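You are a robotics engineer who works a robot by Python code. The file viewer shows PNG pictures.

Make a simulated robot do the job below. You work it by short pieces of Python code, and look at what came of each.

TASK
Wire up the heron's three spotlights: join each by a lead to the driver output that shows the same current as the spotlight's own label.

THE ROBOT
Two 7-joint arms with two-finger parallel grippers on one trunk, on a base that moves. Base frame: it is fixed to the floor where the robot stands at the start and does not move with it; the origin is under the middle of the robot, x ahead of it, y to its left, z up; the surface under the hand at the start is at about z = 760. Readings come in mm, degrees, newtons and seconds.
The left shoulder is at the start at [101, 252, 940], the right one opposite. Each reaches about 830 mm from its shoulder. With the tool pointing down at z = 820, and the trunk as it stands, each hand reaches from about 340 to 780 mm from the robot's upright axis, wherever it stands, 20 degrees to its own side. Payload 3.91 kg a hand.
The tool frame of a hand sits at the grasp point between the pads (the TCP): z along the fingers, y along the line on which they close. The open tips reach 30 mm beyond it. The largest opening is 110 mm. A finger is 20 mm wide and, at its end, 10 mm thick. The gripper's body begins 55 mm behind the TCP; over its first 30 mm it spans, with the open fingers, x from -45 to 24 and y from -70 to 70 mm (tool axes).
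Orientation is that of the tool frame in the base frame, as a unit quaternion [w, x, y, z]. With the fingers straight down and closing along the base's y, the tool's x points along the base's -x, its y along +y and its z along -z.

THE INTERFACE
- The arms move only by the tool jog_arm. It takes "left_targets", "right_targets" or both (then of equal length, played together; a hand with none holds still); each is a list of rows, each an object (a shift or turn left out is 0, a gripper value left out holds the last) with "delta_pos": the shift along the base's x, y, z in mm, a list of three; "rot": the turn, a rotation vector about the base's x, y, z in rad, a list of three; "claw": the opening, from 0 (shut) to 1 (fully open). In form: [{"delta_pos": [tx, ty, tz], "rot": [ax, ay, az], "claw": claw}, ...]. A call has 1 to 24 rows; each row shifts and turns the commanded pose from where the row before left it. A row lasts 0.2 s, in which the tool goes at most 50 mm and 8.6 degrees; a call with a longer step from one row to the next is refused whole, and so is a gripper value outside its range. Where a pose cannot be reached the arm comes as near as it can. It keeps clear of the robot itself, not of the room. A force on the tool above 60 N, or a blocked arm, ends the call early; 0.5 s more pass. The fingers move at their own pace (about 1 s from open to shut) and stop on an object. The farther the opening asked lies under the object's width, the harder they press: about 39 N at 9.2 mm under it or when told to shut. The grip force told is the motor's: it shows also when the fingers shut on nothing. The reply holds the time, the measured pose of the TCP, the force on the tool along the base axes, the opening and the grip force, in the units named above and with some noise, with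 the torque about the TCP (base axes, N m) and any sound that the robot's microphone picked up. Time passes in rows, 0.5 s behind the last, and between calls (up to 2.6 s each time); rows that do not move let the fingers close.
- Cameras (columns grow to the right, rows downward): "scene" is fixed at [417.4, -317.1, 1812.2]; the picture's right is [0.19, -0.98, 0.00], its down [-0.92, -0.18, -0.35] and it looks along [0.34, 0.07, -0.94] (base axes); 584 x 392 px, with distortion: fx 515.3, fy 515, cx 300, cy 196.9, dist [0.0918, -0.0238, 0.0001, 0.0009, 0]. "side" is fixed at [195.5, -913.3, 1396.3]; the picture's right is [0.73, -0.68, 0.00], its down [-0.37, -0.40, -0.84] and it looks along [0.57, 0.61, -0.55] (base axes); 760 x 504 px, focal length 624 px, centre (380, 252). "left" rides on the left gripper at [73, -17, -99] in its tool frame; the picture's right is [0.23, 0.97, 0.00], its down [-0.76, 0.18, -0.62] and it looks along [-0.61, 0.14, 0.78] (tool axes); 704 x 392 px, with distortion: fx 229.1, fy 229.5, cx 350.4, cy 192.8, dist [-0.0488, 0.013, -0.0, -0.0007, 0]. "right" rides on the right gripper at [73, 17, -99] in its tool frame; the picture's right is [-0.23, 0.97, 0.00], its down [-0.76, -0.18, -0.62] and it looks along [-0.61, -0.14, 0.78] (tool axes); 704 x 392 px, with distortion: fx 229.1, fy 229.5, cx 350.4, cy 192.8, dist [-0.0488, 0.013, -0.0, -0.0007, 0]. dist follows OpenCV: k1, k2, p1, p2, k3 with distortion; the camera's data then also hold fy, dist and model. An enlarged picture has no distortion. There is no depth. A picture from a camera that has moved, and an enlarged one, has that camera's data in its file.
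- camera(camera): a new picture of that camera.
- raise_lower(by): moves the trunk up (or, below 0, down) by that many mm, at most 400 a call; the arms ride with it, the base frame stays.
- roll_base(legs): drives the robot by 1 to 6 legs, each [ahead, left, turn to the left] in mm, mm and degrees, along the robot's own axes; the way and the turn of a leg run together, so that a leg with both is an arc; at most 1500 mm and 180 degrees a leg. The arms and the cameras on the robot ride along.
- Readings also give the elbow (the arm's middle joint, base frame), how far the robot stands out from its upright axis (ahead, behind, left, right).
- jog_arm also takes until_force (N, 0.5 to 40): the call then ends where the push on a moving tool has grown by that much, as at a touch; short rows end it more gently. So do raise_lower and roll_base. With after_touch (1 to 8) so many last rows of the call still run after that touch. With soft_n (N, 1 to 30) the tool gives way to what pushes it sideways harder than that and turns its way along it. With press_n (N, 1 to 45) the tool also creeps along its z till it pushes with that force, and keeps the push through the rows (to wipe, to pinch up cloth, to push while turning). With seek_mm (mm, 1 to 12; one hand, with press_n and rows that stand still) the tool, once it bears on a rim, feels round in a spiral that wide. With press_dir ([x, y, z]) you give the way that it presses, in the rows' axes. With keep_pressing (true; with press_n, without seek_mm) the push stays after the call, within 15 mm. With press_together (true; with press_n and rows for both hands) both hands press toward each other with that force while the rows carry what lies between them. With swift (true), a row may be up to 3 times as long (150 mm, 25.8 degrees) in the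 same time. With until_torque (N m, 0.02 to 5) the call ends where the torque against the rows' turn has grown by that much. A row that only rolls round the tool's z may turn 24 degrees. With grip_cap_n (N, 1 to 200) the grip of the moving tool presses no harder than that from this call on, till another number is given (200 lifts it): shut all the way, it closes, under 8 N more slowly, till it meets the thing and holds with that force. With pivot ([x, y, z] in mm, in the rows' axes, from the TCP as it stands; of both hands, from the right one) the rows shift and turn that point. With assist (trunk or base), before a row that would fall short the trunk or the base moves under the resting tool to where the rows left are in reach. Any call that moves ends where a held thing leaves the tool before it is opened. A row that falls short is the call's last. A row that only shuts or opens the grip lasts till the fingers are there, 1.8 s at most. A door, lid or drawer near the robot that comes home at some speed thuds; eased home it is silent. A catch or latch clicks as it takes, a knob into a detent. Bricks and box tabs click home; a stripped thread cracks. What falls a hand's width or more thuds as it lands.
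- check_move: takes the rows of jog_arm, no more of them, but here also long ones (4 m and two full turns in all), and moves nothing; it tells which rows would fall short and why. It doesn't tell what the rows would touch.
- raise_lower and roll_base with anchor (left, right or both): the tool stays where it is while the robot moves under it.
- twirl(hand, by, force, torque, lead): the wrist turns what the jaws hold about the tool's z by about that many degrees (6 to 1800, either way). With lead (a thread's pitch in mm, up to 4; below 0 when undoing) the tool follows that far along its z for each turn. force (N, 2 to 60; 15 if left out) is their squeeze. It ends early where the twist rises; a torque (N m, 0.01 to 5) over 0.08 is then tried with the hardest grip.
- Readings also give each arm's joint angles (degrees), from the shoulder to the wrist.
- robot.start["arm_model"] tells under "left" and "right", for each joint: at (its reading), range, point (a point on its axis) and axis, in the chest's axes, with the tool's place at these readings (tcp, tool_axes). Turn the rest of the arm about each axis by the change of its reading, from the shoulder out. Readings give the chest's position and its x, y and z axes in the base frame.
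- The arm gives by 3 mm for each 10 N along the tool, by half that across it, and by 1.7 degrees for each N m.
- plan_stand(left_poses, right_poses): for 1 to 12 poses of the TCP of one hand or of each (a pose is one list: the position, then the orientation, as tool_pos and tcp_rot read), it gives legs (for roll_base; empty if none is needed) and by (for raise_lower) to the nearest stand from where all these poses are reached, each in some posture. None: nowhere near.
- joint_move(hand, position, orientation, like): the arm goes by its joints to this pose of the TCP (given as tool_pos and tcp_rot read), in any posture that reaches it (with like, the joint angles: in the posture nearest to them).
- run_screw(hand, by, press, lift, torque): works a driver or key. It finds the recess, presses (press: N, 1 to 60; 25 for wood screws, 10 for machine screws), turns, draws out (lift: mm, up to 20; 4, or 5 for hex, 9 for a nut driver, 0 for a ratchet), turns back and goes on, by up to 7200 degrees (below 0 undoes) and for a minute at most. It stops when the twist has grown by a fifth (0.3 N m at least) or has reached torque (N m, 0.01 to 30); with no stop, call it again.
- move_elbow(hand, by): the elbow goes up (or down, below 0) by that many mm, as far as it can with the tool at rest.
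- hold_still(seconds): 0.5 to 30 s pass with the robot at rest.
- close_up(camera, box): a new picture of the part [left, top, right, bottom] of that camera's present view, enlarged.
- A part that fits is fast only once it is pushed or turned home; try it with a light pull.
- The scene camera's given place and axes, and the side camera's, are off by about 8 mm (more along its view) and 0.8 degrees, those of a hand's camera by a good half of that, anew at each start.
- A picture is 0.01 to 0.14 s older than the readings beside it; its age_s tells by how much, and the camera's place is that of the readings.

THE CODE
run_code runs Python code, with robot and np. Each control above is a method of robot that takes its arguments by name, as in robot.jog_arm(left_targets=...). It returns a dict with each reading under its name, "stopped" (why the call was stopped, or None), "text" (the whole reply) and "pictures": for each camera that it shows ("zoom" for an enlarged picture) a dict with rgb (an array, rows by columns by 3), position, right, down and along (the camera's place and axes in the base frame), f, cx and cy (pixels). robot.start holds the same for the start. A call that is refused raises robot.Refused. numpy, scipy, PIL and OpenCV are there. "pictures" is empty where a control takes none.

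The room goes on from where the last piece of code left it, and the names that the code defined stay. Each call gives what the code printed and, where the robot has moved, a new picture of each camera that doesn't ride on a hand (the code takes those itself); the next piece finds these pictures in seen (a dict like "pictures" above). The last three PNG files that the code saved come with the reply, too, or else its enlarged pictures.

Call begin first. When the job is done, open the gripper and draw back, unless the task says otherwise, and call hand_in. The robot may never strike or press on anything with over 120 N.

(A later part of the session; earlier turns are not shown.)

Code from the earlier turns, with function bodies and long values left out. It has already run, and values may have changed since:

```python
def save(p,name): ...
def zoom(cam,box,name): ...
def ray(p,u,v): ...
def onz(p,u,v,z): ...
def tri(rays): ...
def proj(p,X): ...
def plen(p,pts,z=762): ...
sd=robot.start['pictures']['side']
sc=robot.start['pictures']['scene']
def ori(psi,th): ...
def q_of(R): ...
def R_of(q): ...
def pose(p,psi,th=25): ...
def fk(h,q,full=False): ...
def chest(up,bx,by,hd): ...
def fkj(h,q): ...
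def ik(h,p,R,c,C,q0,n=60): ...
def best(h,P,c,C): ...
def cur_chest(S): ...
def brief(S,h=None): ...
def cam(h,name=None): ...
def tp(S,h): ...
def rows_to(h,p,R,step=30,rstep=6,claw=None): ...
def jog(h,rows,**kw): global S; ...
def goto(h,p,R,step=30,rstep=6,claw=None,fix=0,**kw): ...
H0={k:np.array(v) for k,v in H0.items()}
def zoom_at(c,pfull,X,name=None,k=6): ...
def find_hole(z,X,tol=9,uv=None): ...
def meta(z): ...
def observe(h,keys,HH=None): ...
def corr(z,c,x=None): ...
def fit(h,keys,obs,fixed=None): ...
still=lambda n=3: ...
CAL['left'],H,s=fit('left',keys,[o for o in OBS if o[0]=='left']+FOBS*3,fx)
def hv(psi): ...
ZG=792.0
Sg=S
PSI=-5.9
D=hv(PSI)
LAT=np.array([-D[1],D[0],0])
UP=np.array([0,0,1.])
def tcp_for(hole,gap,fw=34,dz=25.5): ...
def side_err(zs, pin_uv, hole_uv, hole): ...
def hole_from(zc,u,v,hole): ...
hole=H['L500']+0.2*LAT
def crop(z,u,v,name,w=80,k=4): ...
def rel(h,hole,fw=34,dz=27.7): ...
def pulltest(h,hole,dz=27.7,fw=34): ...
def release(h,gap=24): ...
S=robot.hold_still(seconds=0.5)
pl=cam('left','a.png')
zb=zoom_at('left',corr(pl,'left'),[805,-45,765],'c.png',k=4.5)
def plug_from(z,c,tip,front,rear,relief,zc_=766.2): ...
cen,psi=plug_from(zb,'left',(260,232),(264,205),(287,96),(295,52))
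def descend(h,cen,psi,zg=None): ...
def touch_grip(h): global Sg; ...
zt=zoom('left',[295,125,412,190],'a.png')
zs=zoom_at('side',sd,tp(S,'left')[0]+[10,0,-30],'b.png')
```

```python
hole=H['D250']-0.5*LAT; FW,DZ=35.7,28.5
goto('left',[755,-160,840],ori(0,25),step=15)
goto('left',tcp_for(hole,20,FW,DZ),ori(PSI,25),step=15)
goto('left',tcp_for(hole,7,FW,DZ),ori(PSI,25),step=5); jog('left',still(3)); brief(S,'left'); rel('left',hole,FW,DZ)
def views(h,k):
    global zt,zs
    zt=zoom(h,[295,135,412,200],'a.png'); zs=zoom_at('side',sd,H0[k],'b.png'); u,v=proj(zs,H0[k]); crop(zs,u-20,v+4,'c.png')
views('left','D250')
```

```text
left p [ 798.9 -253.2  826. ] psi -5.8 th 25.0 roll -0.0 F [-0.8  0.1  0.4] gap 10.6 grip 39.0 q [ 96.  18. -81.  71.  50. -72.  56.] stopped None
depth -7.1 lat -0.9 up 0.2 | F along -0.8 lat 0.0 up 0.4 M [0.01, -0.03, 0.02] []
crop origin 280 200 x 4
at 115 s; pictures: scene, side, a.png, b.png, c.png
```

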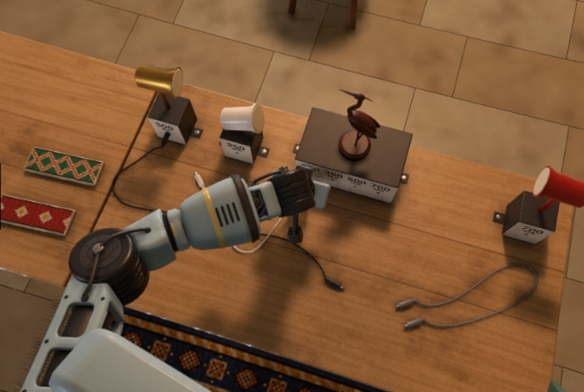

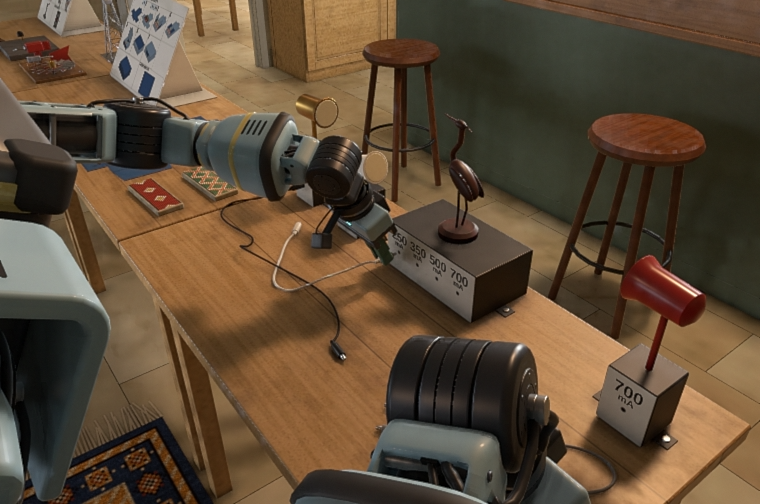

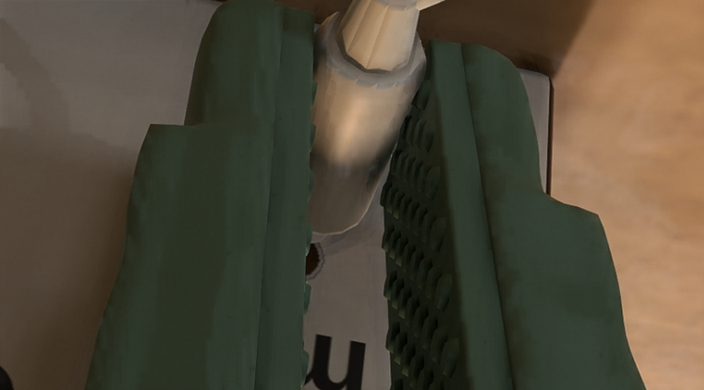

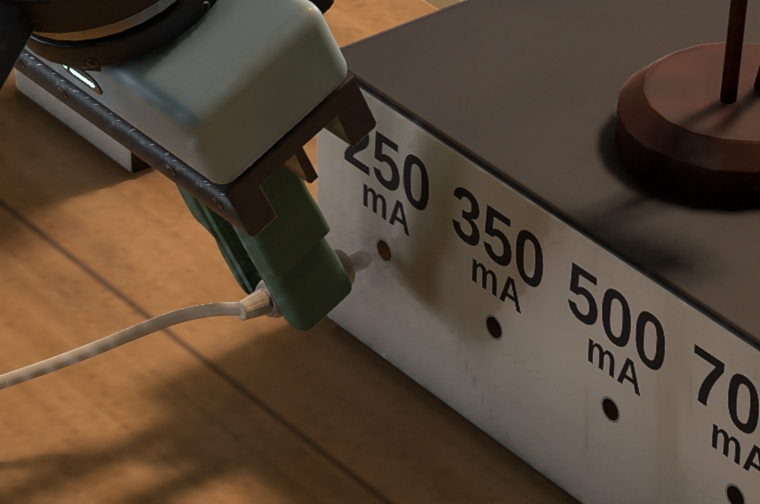

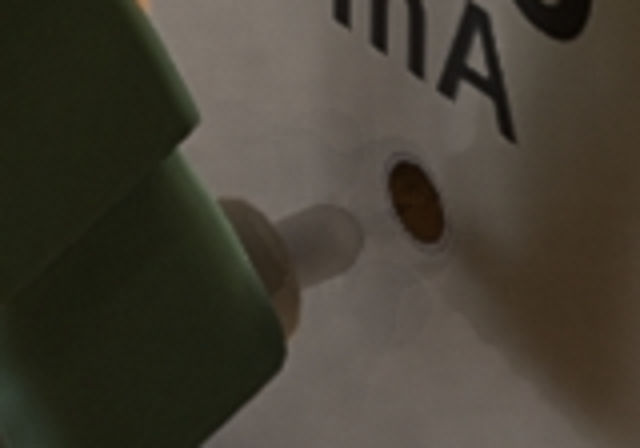

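```python
jog('left',[{'delta_pos':(1.0*D).tolist()}]*20,until_force=6); rel('left',hole,FW,DZ)
views('left','D250')
```

```text
STOPPED: stopped in row 12 (left hand): the force on the tool changed by as much as was asked; the commanded pose now lies on the row's line, as far along as the tool got
depth 2.1 lat 0.2 up 1.7 | F along 1.2 lat 0.3 up -0.6 M [-0.01, -0.01, -0.04] []
crop origin 280 200 x 4
at 118 s; pictures: scene, side, a.png, b.png, c.png
```

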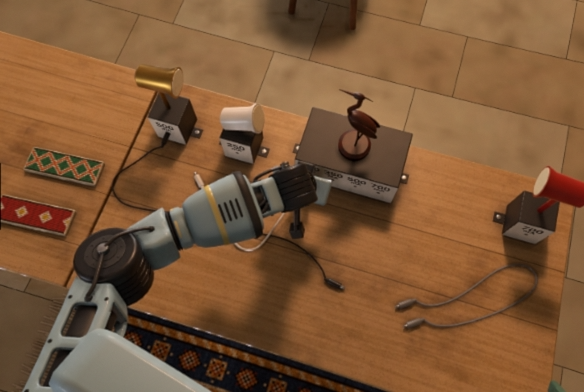

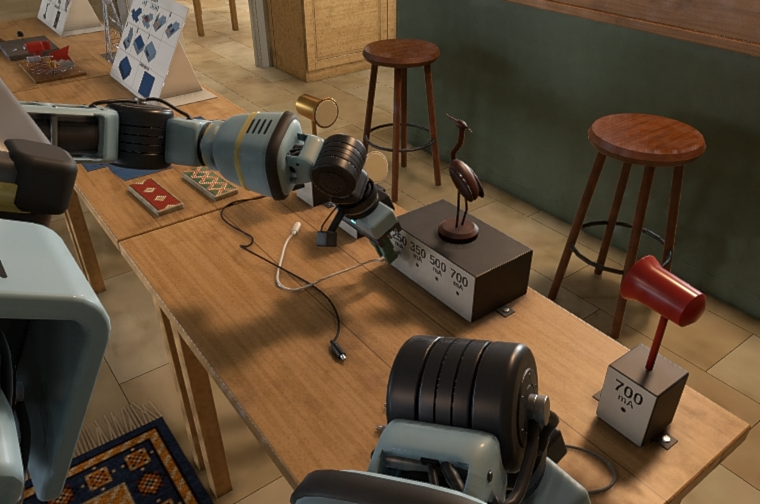

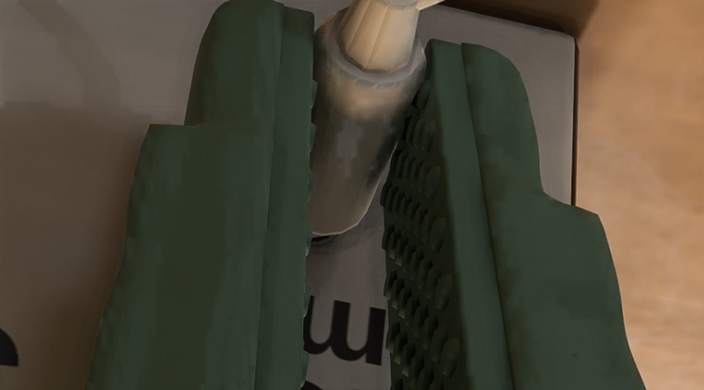

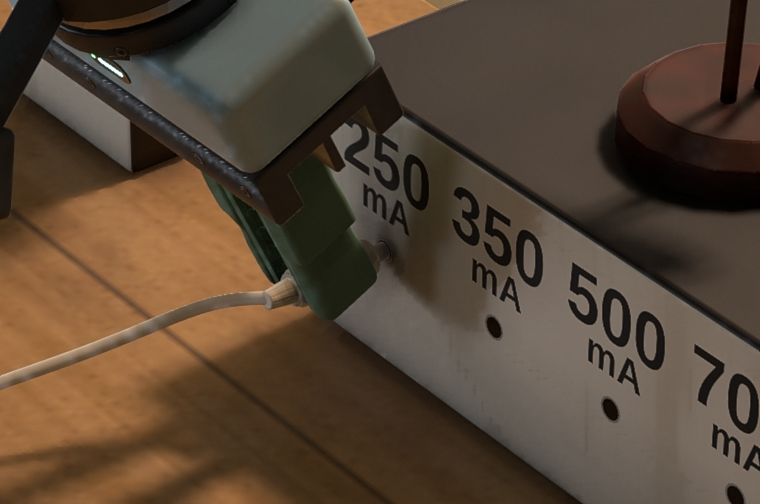

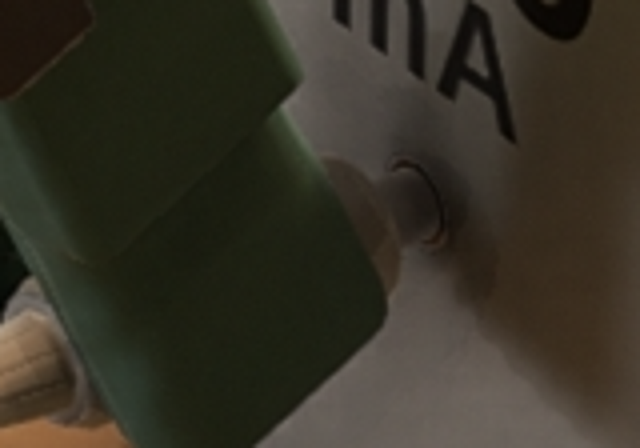

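```python
jog('left',[{'delta_pos':(1.0*D).tolist()}]*18,until_force=15); rel('left',hole,FW,DZ)
snap='snap' in S['text']
if snap: pulltest('left',hole,DZ,FW)
views('left','D250')
```

```text
STOPPED: stopped in row 14 (left hand): the force on the tool changed by as much as was asked; the commanded pose now lies on the row's line, as far along as the tool got
depth 8.0 lat -0.0 up 1.5 | F along -1.9 lat -0.3 up 1.2 M [0.0, 0.07, -0.02] ['heard: snap']
depth 8.0 lat -0.0 up 1.5 | F along -3.0 lat -0.5 up 0.0 M [0.02, 0.09, -0.04] []
depth 7.9 lat 0.1 up 1.4 | F along 0.6 lat -2.7 up -0.9 M [-0.06, 0.02, -0.09] []
depth 7.9 lat 0.1 up 1.4 | F along 1.6 lat -2.4 up -0.6 M [-0.06, 0.01, -0.06] []
depth 7.8 lat 0.1 up 1.3 | F along 3.1 lat -2.8 up -0.5 M [-0.04, -0.05, -0.08] []
depth 7.9 lat 0.0 up 1.4 | F along -0.2 lat -0.3 up -0.1 M [-0.05, -0.01, -0.06] []
depth 7.9 lat 0.0 up 1.5 | F along -2.8 lat -0.5 up 0.4 M [-0.03, 0.05, -0.02] []
depth 7.9 lat 0.0 up 1.5 | F along -2.3 lat -0.8 up -1.1 M [0.0, 0.06, -0.06] []
depth 8.0 lat 0.1 up 1.5 | F along -5.6 lat -0.7 up -0.1 M [-0.02, 0.08, -0.01] []
crop origin 280 200 x 4
at 128 s; pictures: scene, side, a.png, b.png, c.png
```

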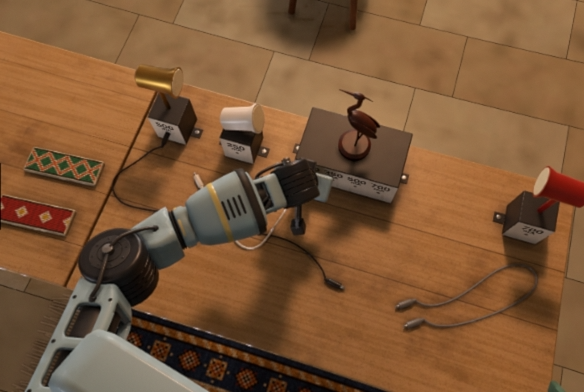

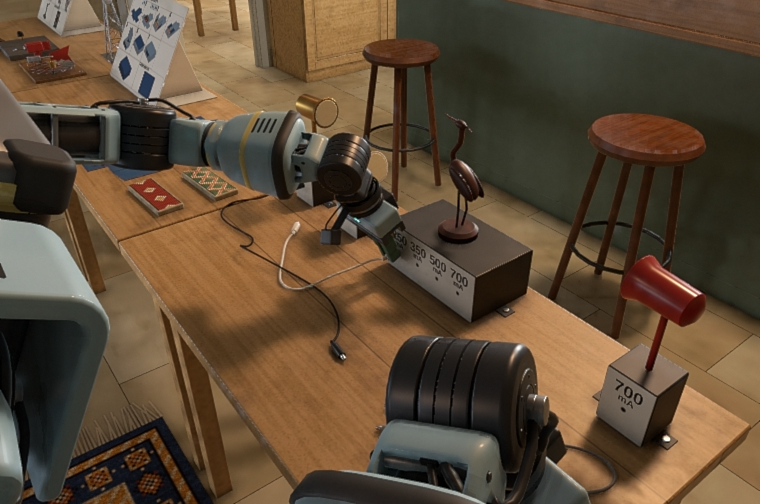

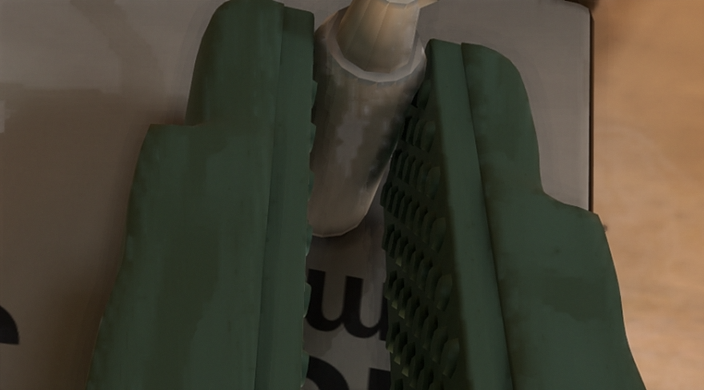

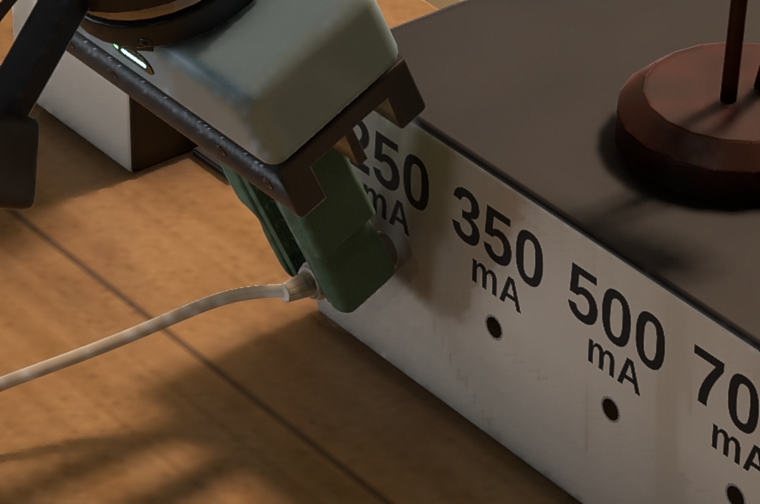

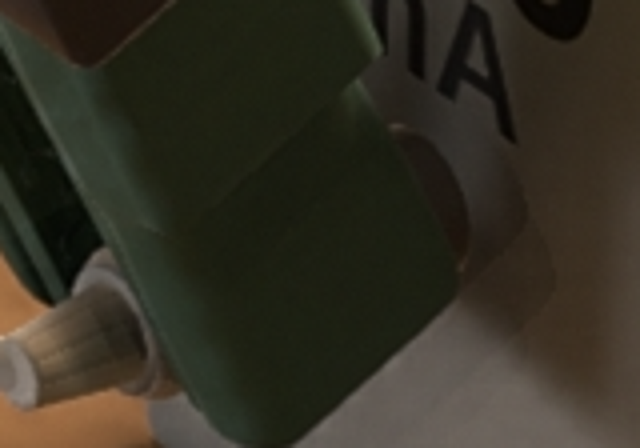

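```python
jog('left',[{'delta_pos':(-1.6*D).tolist()}]+still(3)); rel('left',hole,FW,DZ)
release('left')
zs=zoom_at('side',sd,H0['D250'],'b.png')
goto('left',[745,-45,860],ori(35,25),claw=28/110); S=robot.hold_still(seconds=0.5); brief(S,'left')
pl=cam('left','a.png'); zb=zoom_at('left',corr(pl,'left'),[788,-18,765],'c.png',k=4.5)
```

```text
depth 8.0 lat 0.1 up 1.5 | F along -3.3 lat -0.1 up 0.4 M [-0.01, 0.09, -0.03] []
left p [ 815.5 -255.3  827. ] psi -5.9 th 25.1 roll 0.5 F [ 0.1  0.  -0.6] gap 23.8 grip 0.0 q [ 97.  15. -80.  66.  50. -70.  53.] stopped None
left p [ 757.5 -247.1  883.1] psi -5.9 th 25.2 roll 0.5 F [-0.9 -0.5  0.8] gap 23.8 grip 0.0 q [ 99.  24. -79.  87.  51. -82.  63.] stopped None
left p [744.4 -47.  858.7] psi 34.9 th 25.0 roll -0.3 F [ 0.3 -0.6  0.1] gap 27.6 grip 0.1 q [ 93.  44. -74.  96.  48. -90.  90.] stopped None
at 134 s; pictures: scene, side, b.png, a.png, c.png
```

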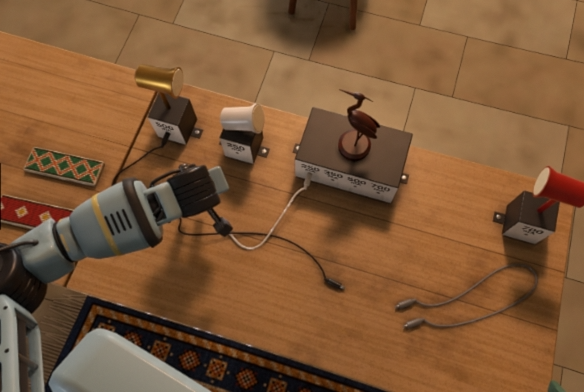

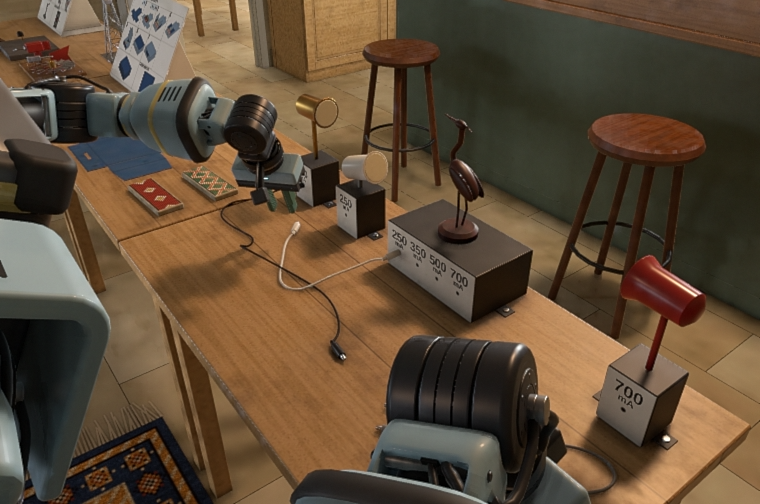

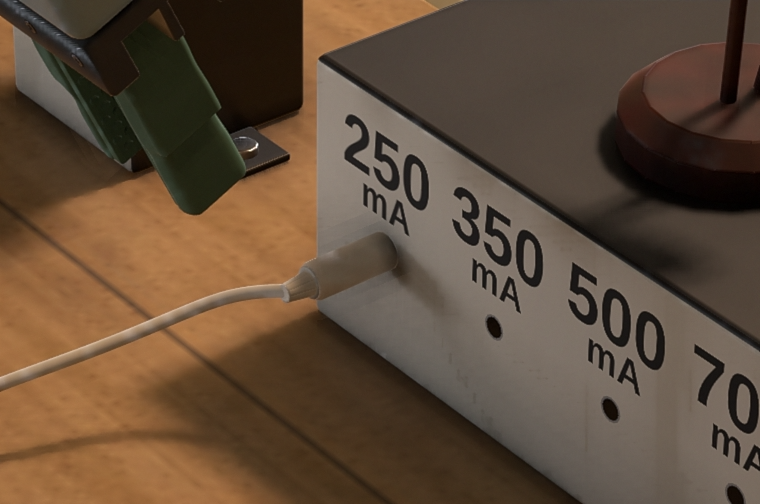

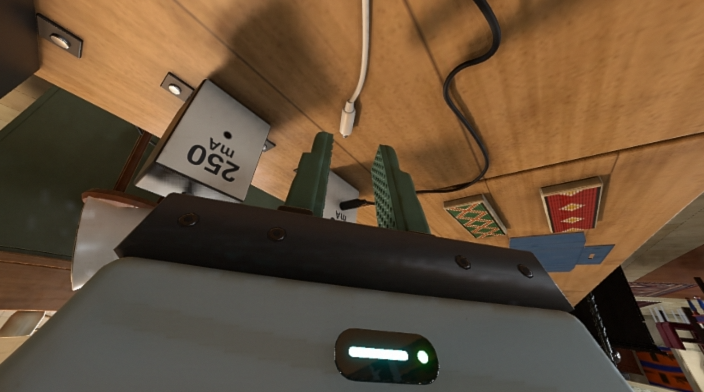

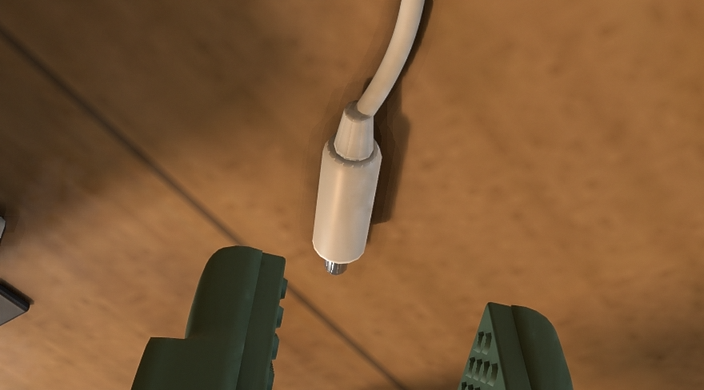

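```python
cen,psi=plug_from(zb,'left',(336,267),(339,244),(353,152),(358,111))
descend('left',cen,psi)
zt=zoom('left',[295,125,412,190],'a.png'); zs=zoom_at('side',sd,cen,'b.png')
```

```text
psi 39.7 centre [788.89 -18.81 766.2 ] s [33.76 26.24  0.   -9.94] off [ 0.02 -0.05  0.1  -0.07]
left p [776.6 -29.7 808.8] psi 39.6 th 24.9 roll 0.1 F [-0.8  0.9  0.3] gap 27.6 grip 0.0 q [ 90.  40. -75.  83.  45. -84.  89.] stopped None
left p [778.6 -27.1 793.9] psi 39.4 th 25.1 roll 0.1 F [-0.7 -0.1 -0.3] gap 27.6 grip 0.0 q [ 89.  39. -76.  81.  45. -81.  89.] stopped None
target [779.12 -26.92 792.  ]
at 138 s; pictures: scene, side, a.png, b.png
```

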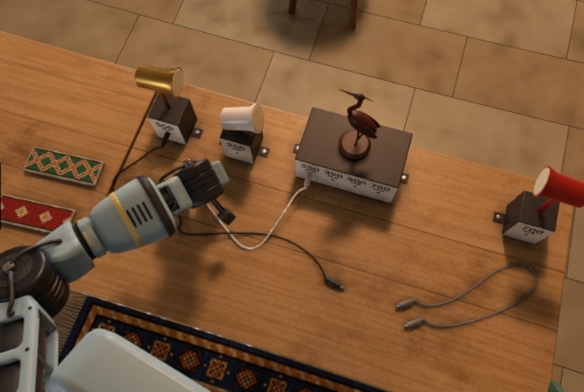

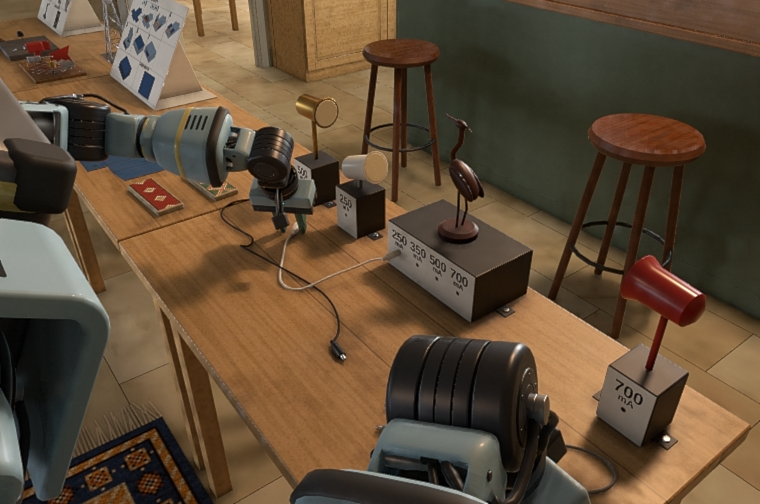

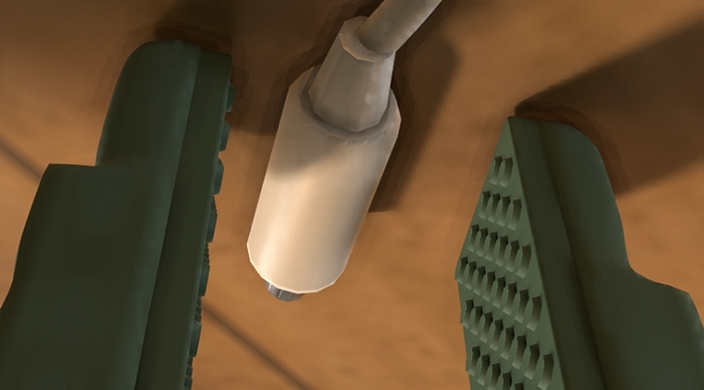

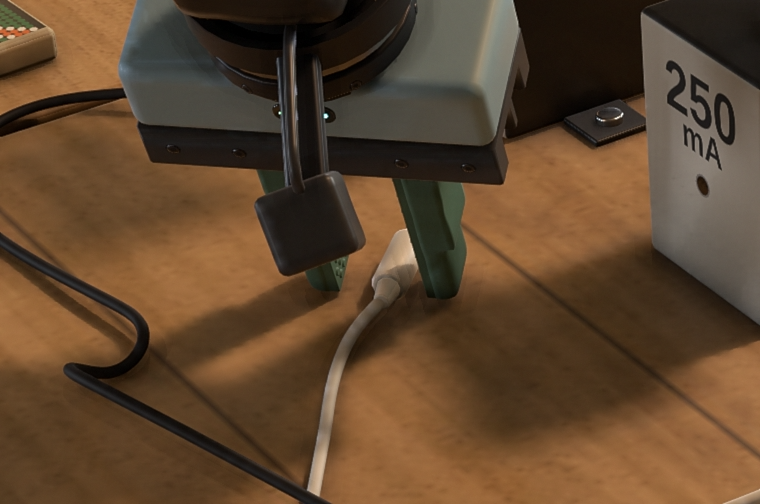

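```python
jog('left',[{'delta_pos':(-1.7*hv(psi+90)).tolist()}]+still(1))
touch_grip('left')
jog('left',[{'delta_pos':[-3,-3,10]}]*4+still(2)); brief(S,'left')
zt=zoom('left',[295,125,412,190],'d.png')
hole=H['L250']-0.5*LAT; FW,DZ=35,29.2
goto('left',[780,-75,830],ori(PSI,25),step=12)
goto('left',tcp_for(hole,18,FW,DZ),ori(PSI,25),step=8,until_force=5)
goto('left',tcp_for(hole,7,FW,DZ),ori(PSI,25),step=4,until_force=5); jog('left',still(3)); brief(S,'left'); rel('left',hole,FW,DZ)
views('left','L250')
```

```text
STOPPED: stopped in row 7 (left hand): the force on the tool changed by as much as was asked; the commanded pose now lies on the row's line, as far along as the tool got
left p [780.4 -26.1 791.4] psi 39.6 th 24.9 roll 0.1 F [0.2 0.8 0.3] gap 27.6 grip 0.1 q [ 89.  39. -76.  80.  44. -81.  89.] stopped stopped in row 7 (left hand): the force on the tool changed by as much as was asked; the commanded pose now lies on the row's line, as far along as the tool got
left p [780.5 -26.2 791.3] psi 40.0 th 24.8 roll 0.1 F [ 0.1  0.  -0.7] gap 16.5 grip 0.1 q [ 89.  39. -76.  80.  44. -81.  89.] stopped None
left p [779.4 -26.7 792.8] psi 40.0 th 24.8 roll 0.1 F [-0.3 -0.6  0.9] gap 10.6 grip 38.9 q [ 89.  39. -76.  80.  45. -82.  89.] stopped None
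left p [767.9 -39.2 831.8] psi 39.9 th 24.9 roll 0.2 F [ 0.2 -0.4  0.2] gap 10.6 grip 39.1 q [ 91.  40. -74.  87.  46. -88.  91.] stopped None
left p [819.6 -90.2 825.7] psi -6.0 th 25.2 roll -0.2 F [ 0.2  0.  -0.4] gap 10.6 grip 38.7 q [ 94.  38. -77.  77.  56. -65.  42.] stopped None
depth -6.0 lat -1.1 up -0.1 | F along 0.2 lat 0.0 up -0.4 M [-0.01, -0.06, 0.0] []
crop origin 279 200 x 4
at 149 s; pictures: scene, side, a.png, b.png, c.png
```

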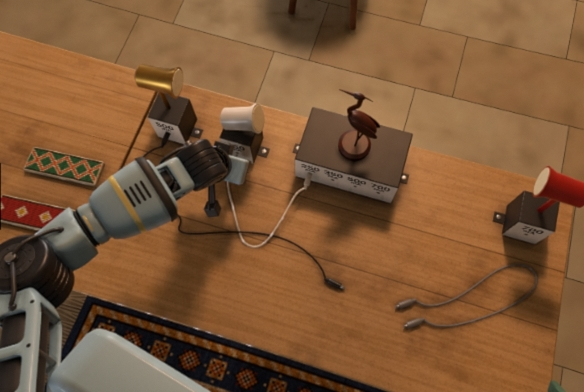

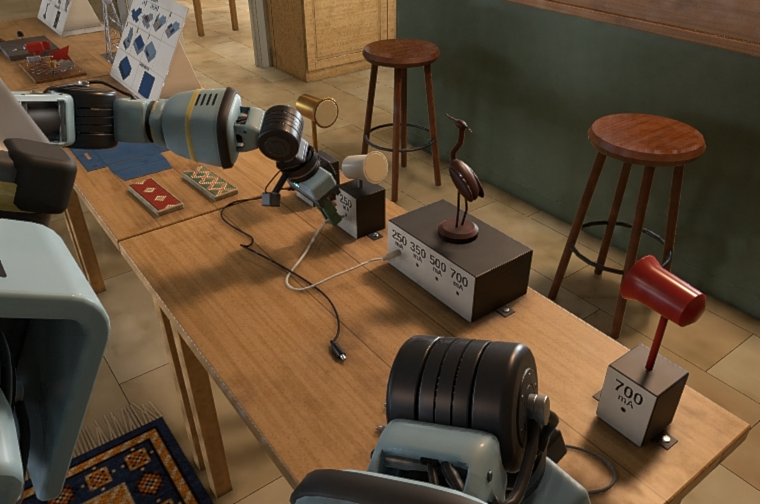

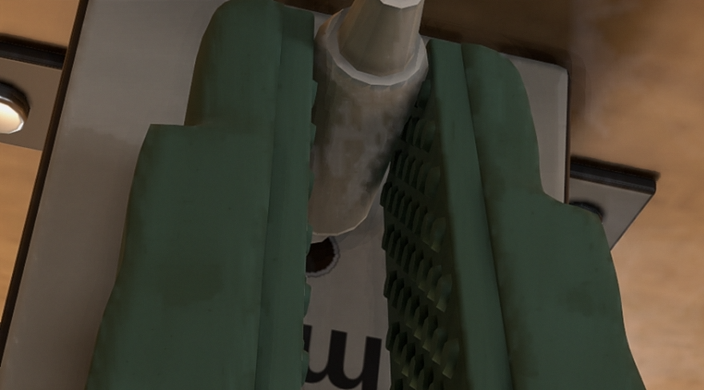

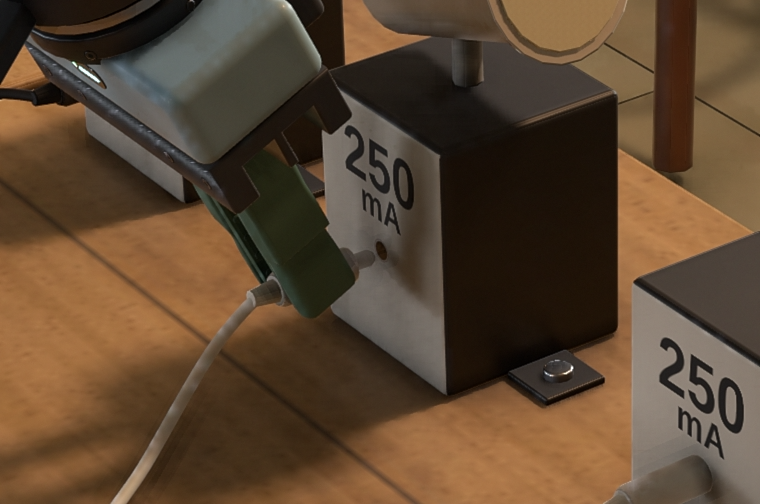

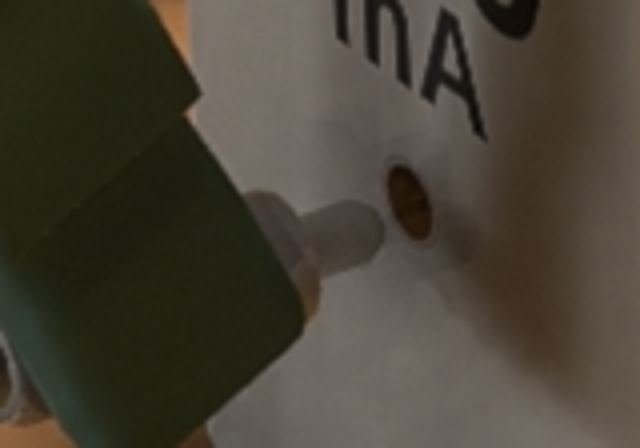

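```python
jog('left',[{'delta_pos':(1.7*LAT).tolist()}]+still(3)); rel('left',hole,FW,DZ)
zt=zoom('left',[295,135,412,200],'d.png')
jog('left',[{'delta_pos':(1.0*D).tolist()}]*18,until_force=6); rel('left',hole,FW,DZ)
views('left','L250')
```

```text
depth -5.6 lat 1.4 up 0.4 | F along -0.3 lat 0.9 up 1.3 M [0.03, -0.01, 0.03] []
STOPPED: stopped in row 10 (left hand): the force on the tool changed by as much as was asked; the commanded pose now lies on the row's line, as far along as the tool got
depth -0.3 lat 0.1 up 0.4 | F along -0.3 lat -0.9 up -0.7 M [-0.04, -0.01, 0.0] []
crop origin 279 200 x 4
at 153 s; pictures: scene, side, a.png, b.png, c.png
```

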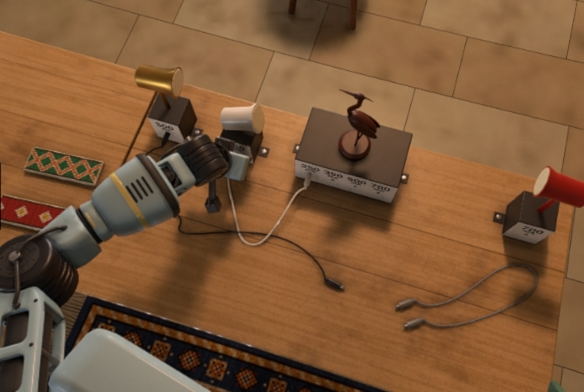

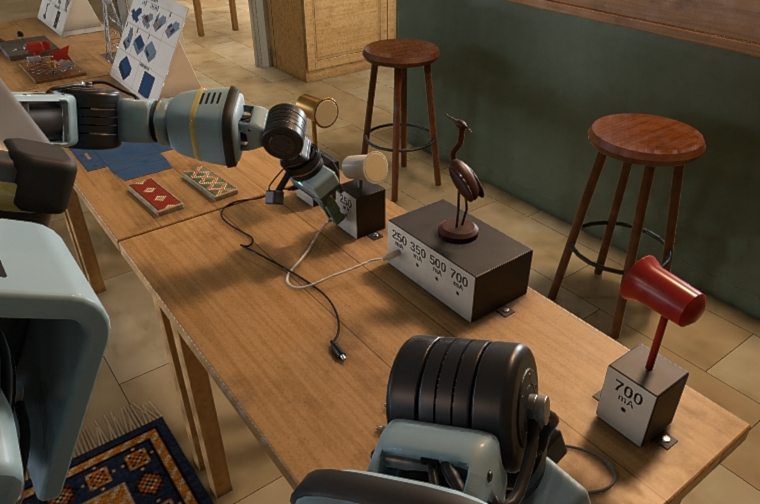

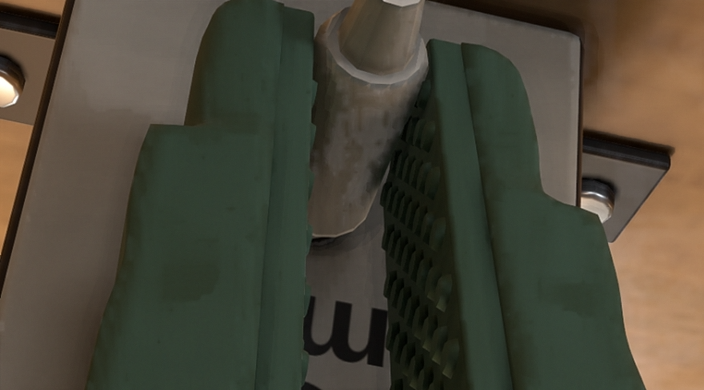

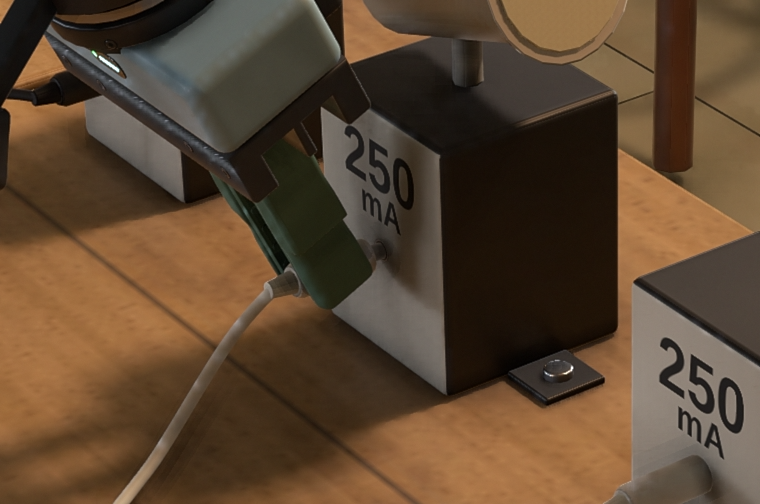

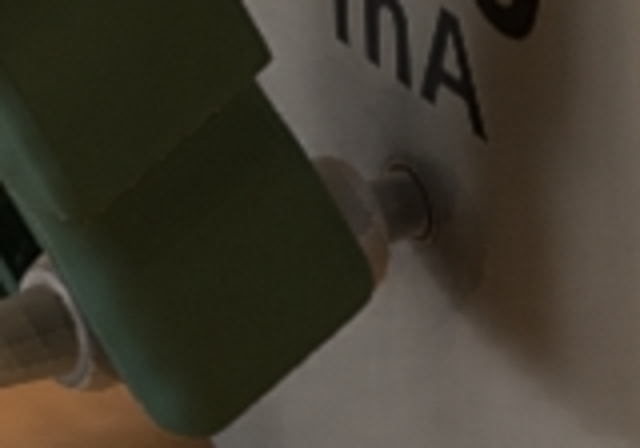

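```python
jog('left',[{'delta_pos':(1.0*D).tolist()}]*18,until_force=15); rel('left',hole,FW,DZ)
snap='snap' in S['text']
if snap: pulltest('left',hole,DZ,FW)
views('left','L250')
zz=zoom_at('scene',sc,H0['L250']+[0,0,80],'a.png')
```

```text
STOPPED: stopped in row 14 (left hand): the force on the tool changed by as much as was asked; the commanded pose now lies on the row's line, as far along as the tool got
depth 8.2 lat 0.9 up -0.2 | F along -4.0 lat -0.1 up 2.4 M [0.01, 0.01, -0.01] ['heard: snap']
depth 8.1 lat 0.9 up -0.3 | F along -2.1 lat -0.6 up 0.9 M [0.0, 0.08, 0.0] []
depth 8.1 lat 1.0 up -0.4 | F along -1.6 lat -2.3 up 0.0 M [-0.03, 0.11, -0.09] []
depth 8.0 lat 1.0 up -0.4 | F along 0.3 lat -2.7 up -0.2 M [-0.02, 0.0, -0.09] []
depth 8.0 lat 1.0 up -0.4 | F along 0.8 lat -2.8 up -0.6 M [-0.07, 0.02, -0.07] []
depth 7.9 lat 1.0 up -0.5 | F along 2.8 lat -2.4 up -1.1 M [-0.08, -0.04, -0.08] []
depth 7.9 lat 1.0 up -0.5 | F along 4.3 lat -2.4 up -0.6 M [-0.07, -0.05, -0.05] []
depth 8.0 lat 1.0 up -0.4 | F along 1.9 lat -2.0 up -1.1 M [-0.06, -0.02, -0.06] []
depth 8.0 lat 1.0 up -0.4 | F along -1.5 lat -3.0 up 0.4 M [-0.08, 0.02, -0.07] []
depth 8.1 lat 1.1 up -0.3 | F along -4.8 lat -3.7 up -0.6 M [-0.08, 0.04, -0.13] []
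crop origin 279 200 x 4
at 164 s; pictures: scene, side, b.png, c.png, a.png
```

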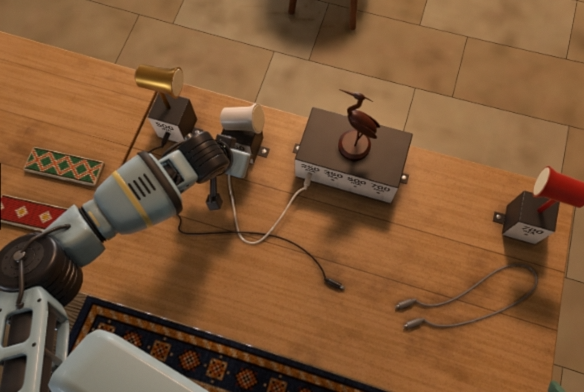

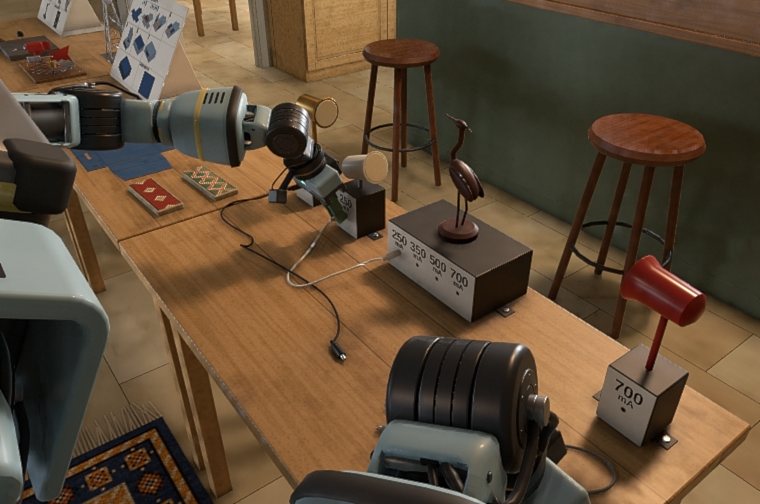

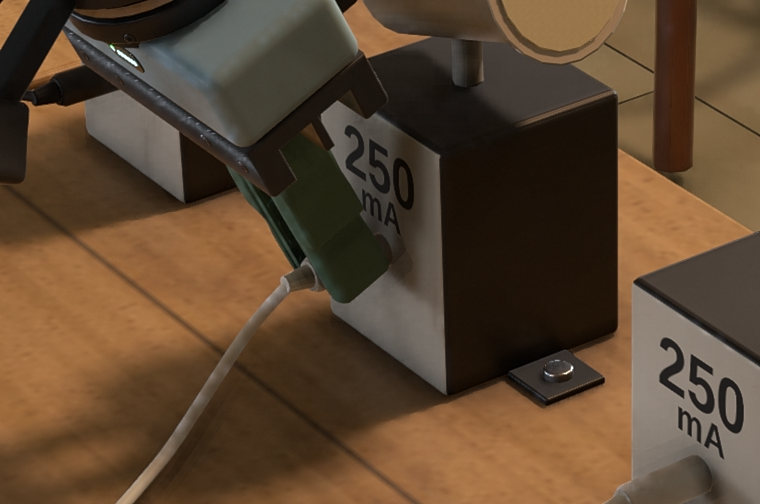

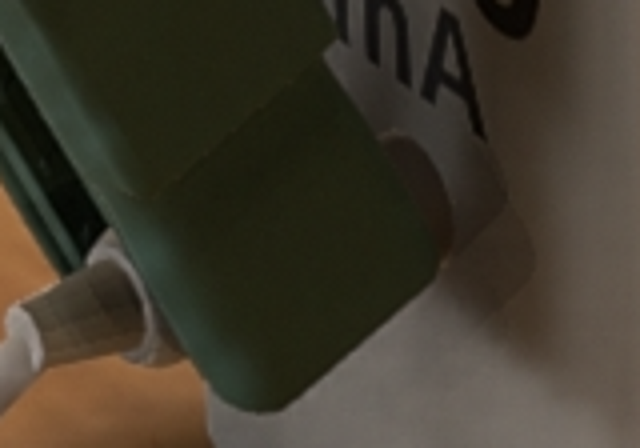

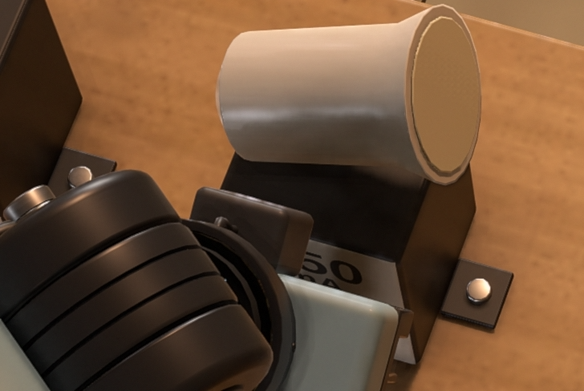

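```python
jog('left',[{'delta_pos':(-1.8*D-0.8*LAT).tolist()}]+still(3)); rel('left',hole,FW,DZ)
release('left')
zs=zoom_at('side',sd,H0['L250'],'b.png')
goto('left',[700,-200,890],ori(-50,25),claw=28/110)
goto('left',[632,-312,845],ori(-103,25)); S=robot.hold_still(seconds=0.5); brief(S,'left')
pl=cam('left','a.png'); zb=zoom_at('left',corr(pl,'left'),[626,-349,766],'c.png',k=5)
```

```text
depth 8.0 lat 0.9 up -0.4 | F along 0.0 lat -0.3 up 0.3 M [-0.06, 0.04, -0.06] []
left p [833.8 -89.6 825.4] psi -6.1 th 25.0 roll -0.2 F [-0.5 -1.3  0. ] gap 25.0 grip 0.2 q [ 94.  36. -76.  72.  57. -65.  40.] stopped None
left p [776.5 -84.1 882.7] psi -6.3 th 25.0 roll -0.3 F [ 0.8 -0.1 -1.3] gap 25.0 grip 0.0 q [ 95.  45. -74.  93.  57. -74.  48.] stopped None
left p [ 632.5 -311.5  845.5] psi -102.9 th 25.1 roll 0.2 F [ 0.3  0.2 -0.3] gap 27.6 grip 0.1 q [ 95.  26. -81.  93.  84. -69. -34.] stopped None
at 172 s; pictures: scene, side, b.png, a.png, c.png
```

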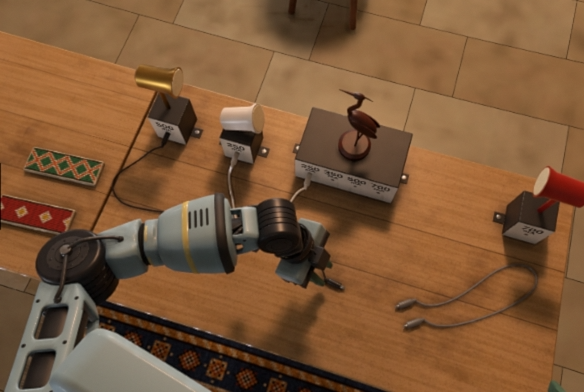

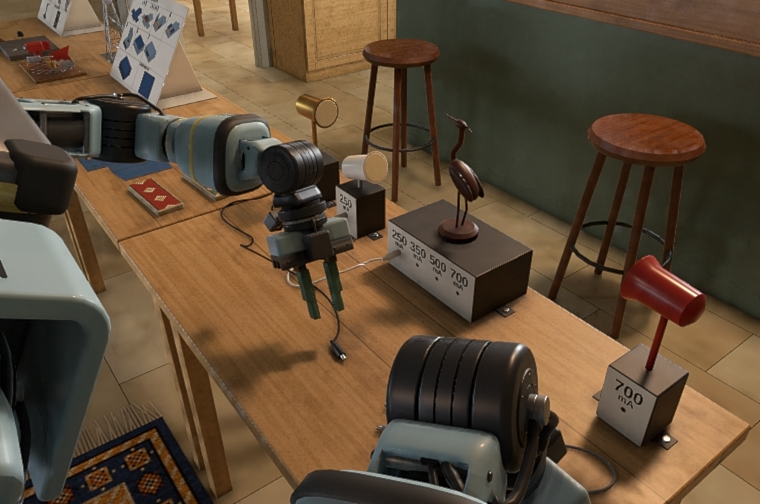

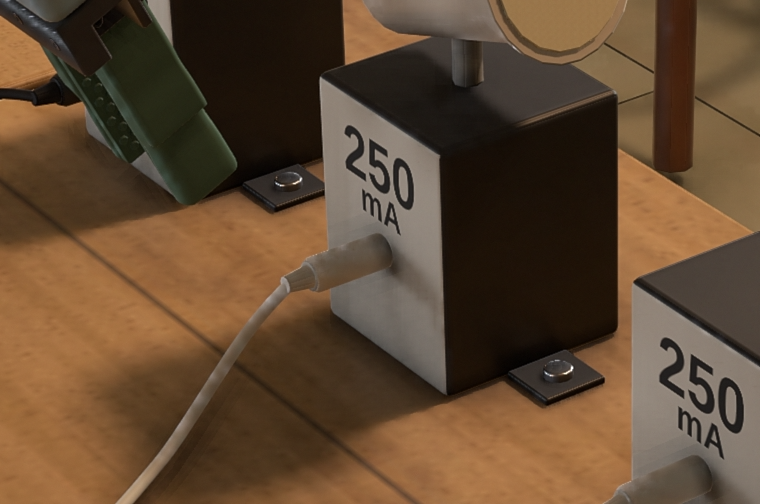

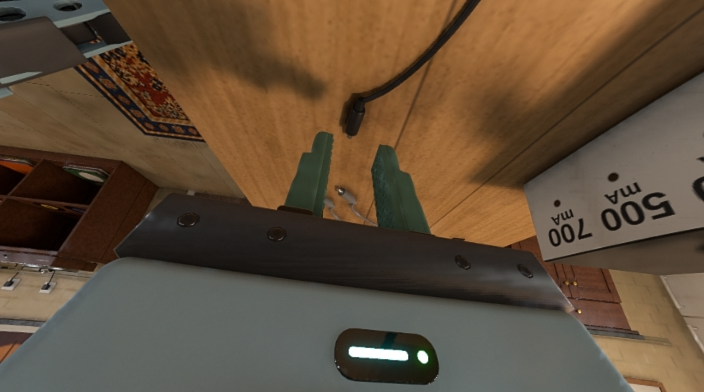

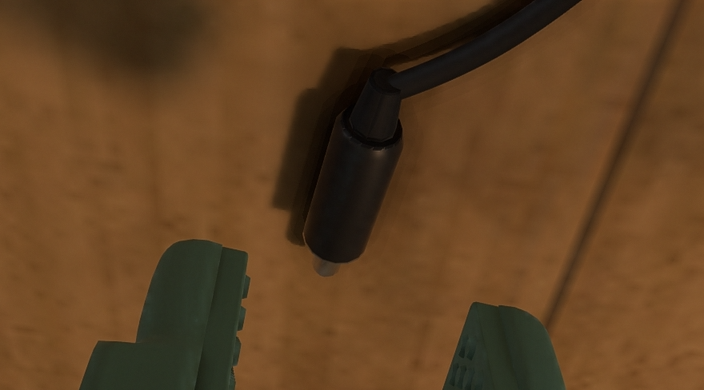

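```python
cen,psi=plug_from(zb,'left',(325,267),(334,240),(373,128),(385,82))
descend('left',cen,psi)
zt=zoom('left',[295,125,412,190],'a.png'); zs=zoom_at('side',sd,cen,'b.png')
```

```text
psi -103.9 centre [ 626.01 -346.57  766.2 ] s [34.23 26.72  0.   -9.07] off [-0.04 -0.02  0.27 -0.21]
left p [ 629.4 -330.5  807.9] psi -103.8 th 25.2 roll -0.1 F [-0.4  1.3  1.5] gap 27.6 grip 0.2 q [ 93.  22. -84.  88.  83. -66. -37.] stopped None
left p [ 629.3 -332.9  792.8] psi -103.8 th 25.2 roll -0.1 F [ 0.3 -0.6 -0.1] gap 27.6 grip 0.0 q [ 91.  21. -84.  86.  82. -64. -38.] stopped None
target [ 629.05 -334.24  792.  ]
at 175 s; pictures: scene, side, a.png, b.png
```

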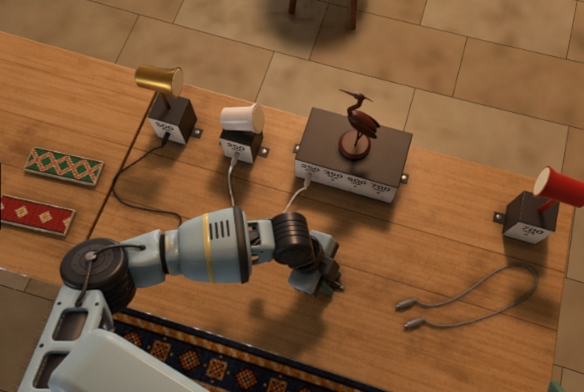

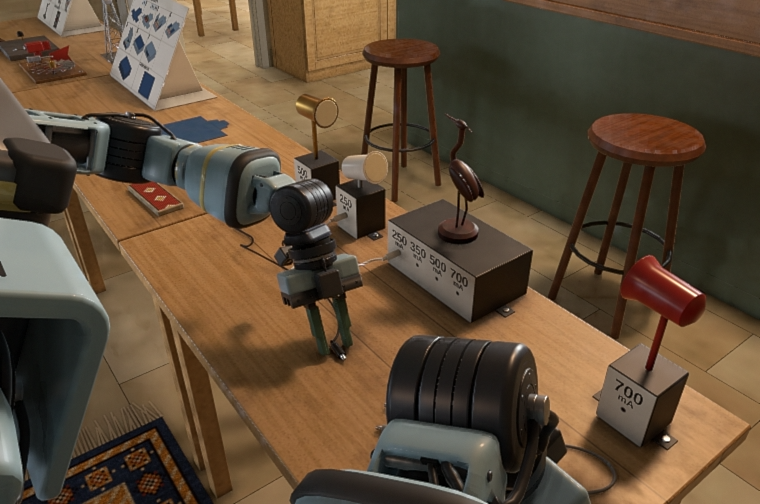

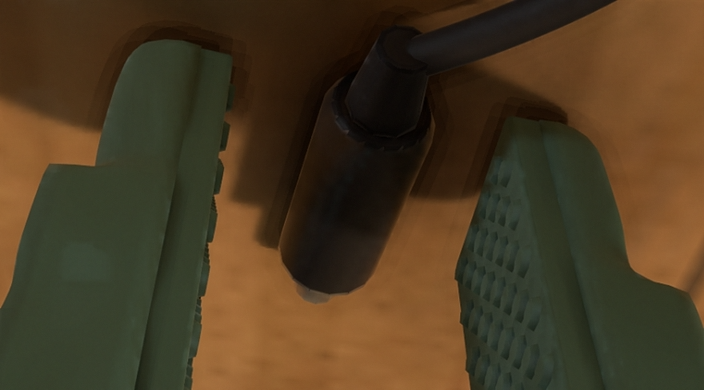

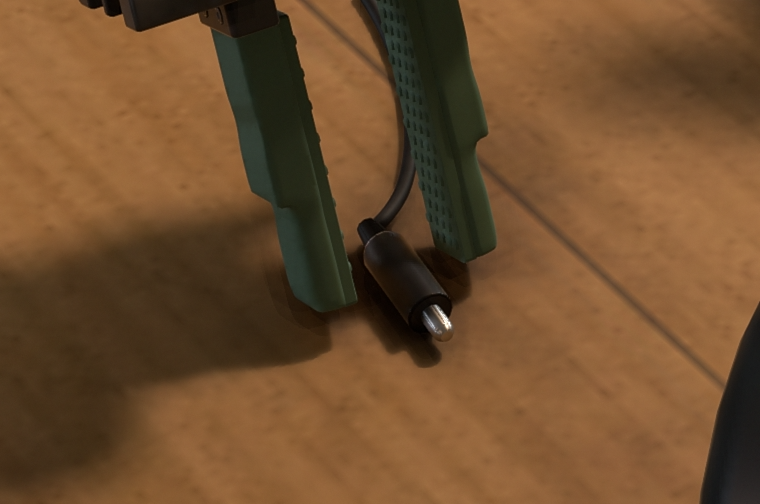

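```python
touch_grip('left')
jog('left',[{'delta_pos':[0,0,10]}]*4+still(2)); brief(S,'left')
hole=H['D500']-0.3*LAT; FW,DZ=36,29.2
goto('left',[690,-350,845],ori(-45,25),step=15)
goto('left',tcp_for(hole,30,FW,DZ),ori(PSI,25),step=15)
goto('left',tcp_for(hole,7,FW,DZ),ori(PSI,25),step=4,until_force=5); jog('left',still(3)); brief(S,'left'); rel('left',hole,FW,DZ)
views('left','D500')
```

```text
STOPPED: stopped in row 5 (left hand): the force on the tool changed by as much as was asked; the commanded pose now lies on the row's line, as far along as the tool got
left p [ 628.6 -334.   792.2] psi -103.8 th 25.1 roll -0.0 F [-0.3 -0.7  0. ] gap 27.6 grip 0.0 q [ 91.  21. -84.  86.  82. -64. -38.] stopped stopped in row 5 (left hand): the force on the tool changed by as much as was asked; the commanded pose now lies on the row's line, as far along as the tool got
left p [ 628.5 -333.2  792.2] psi -103.8 th 25.1 roll -0.0 F [ 0.2  1.  -0.8] gap 16.5 grip 0.1 q [ 91.  21. -84.  86.  82. -64. -38.] stopped None
left p [ 628.5 -333.3  792.2] psi -103.8 th 25.1 roll -0.0 F [ 0.3 -0.4 -1.1] gap 10.7 grip 39.4 q [ 91.  21. -84.  86.  82. -64. -38.] stopped None
left p [ 630.  -333.5  832.9] psi -103.8 th 25.2 roll -0.1 F [ 0.6  0.  -0.1] gap 10.7 grip 39.5 q [ 94.  22. -82.  90.  83. -68. -35.] stopped None
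left p [ 787.7 -351.   825. ] psi -6.2 th 25.1 roll -0.4 F [-0.3 -0.2 -0.4] gap 10.7 grip 38.9 q [ 95.   2. -78.  58.  45. -73.  57.] stopped None
depth -8.2 lat 0.1 up -0.5 | F along -0.3 lat -0.2 up -0.4 M [0.02, 0.04, 0.01] []
crop origin 280 200 x 4
at 187 s; pictures: scene, side, a.png, b.png, c.png
```

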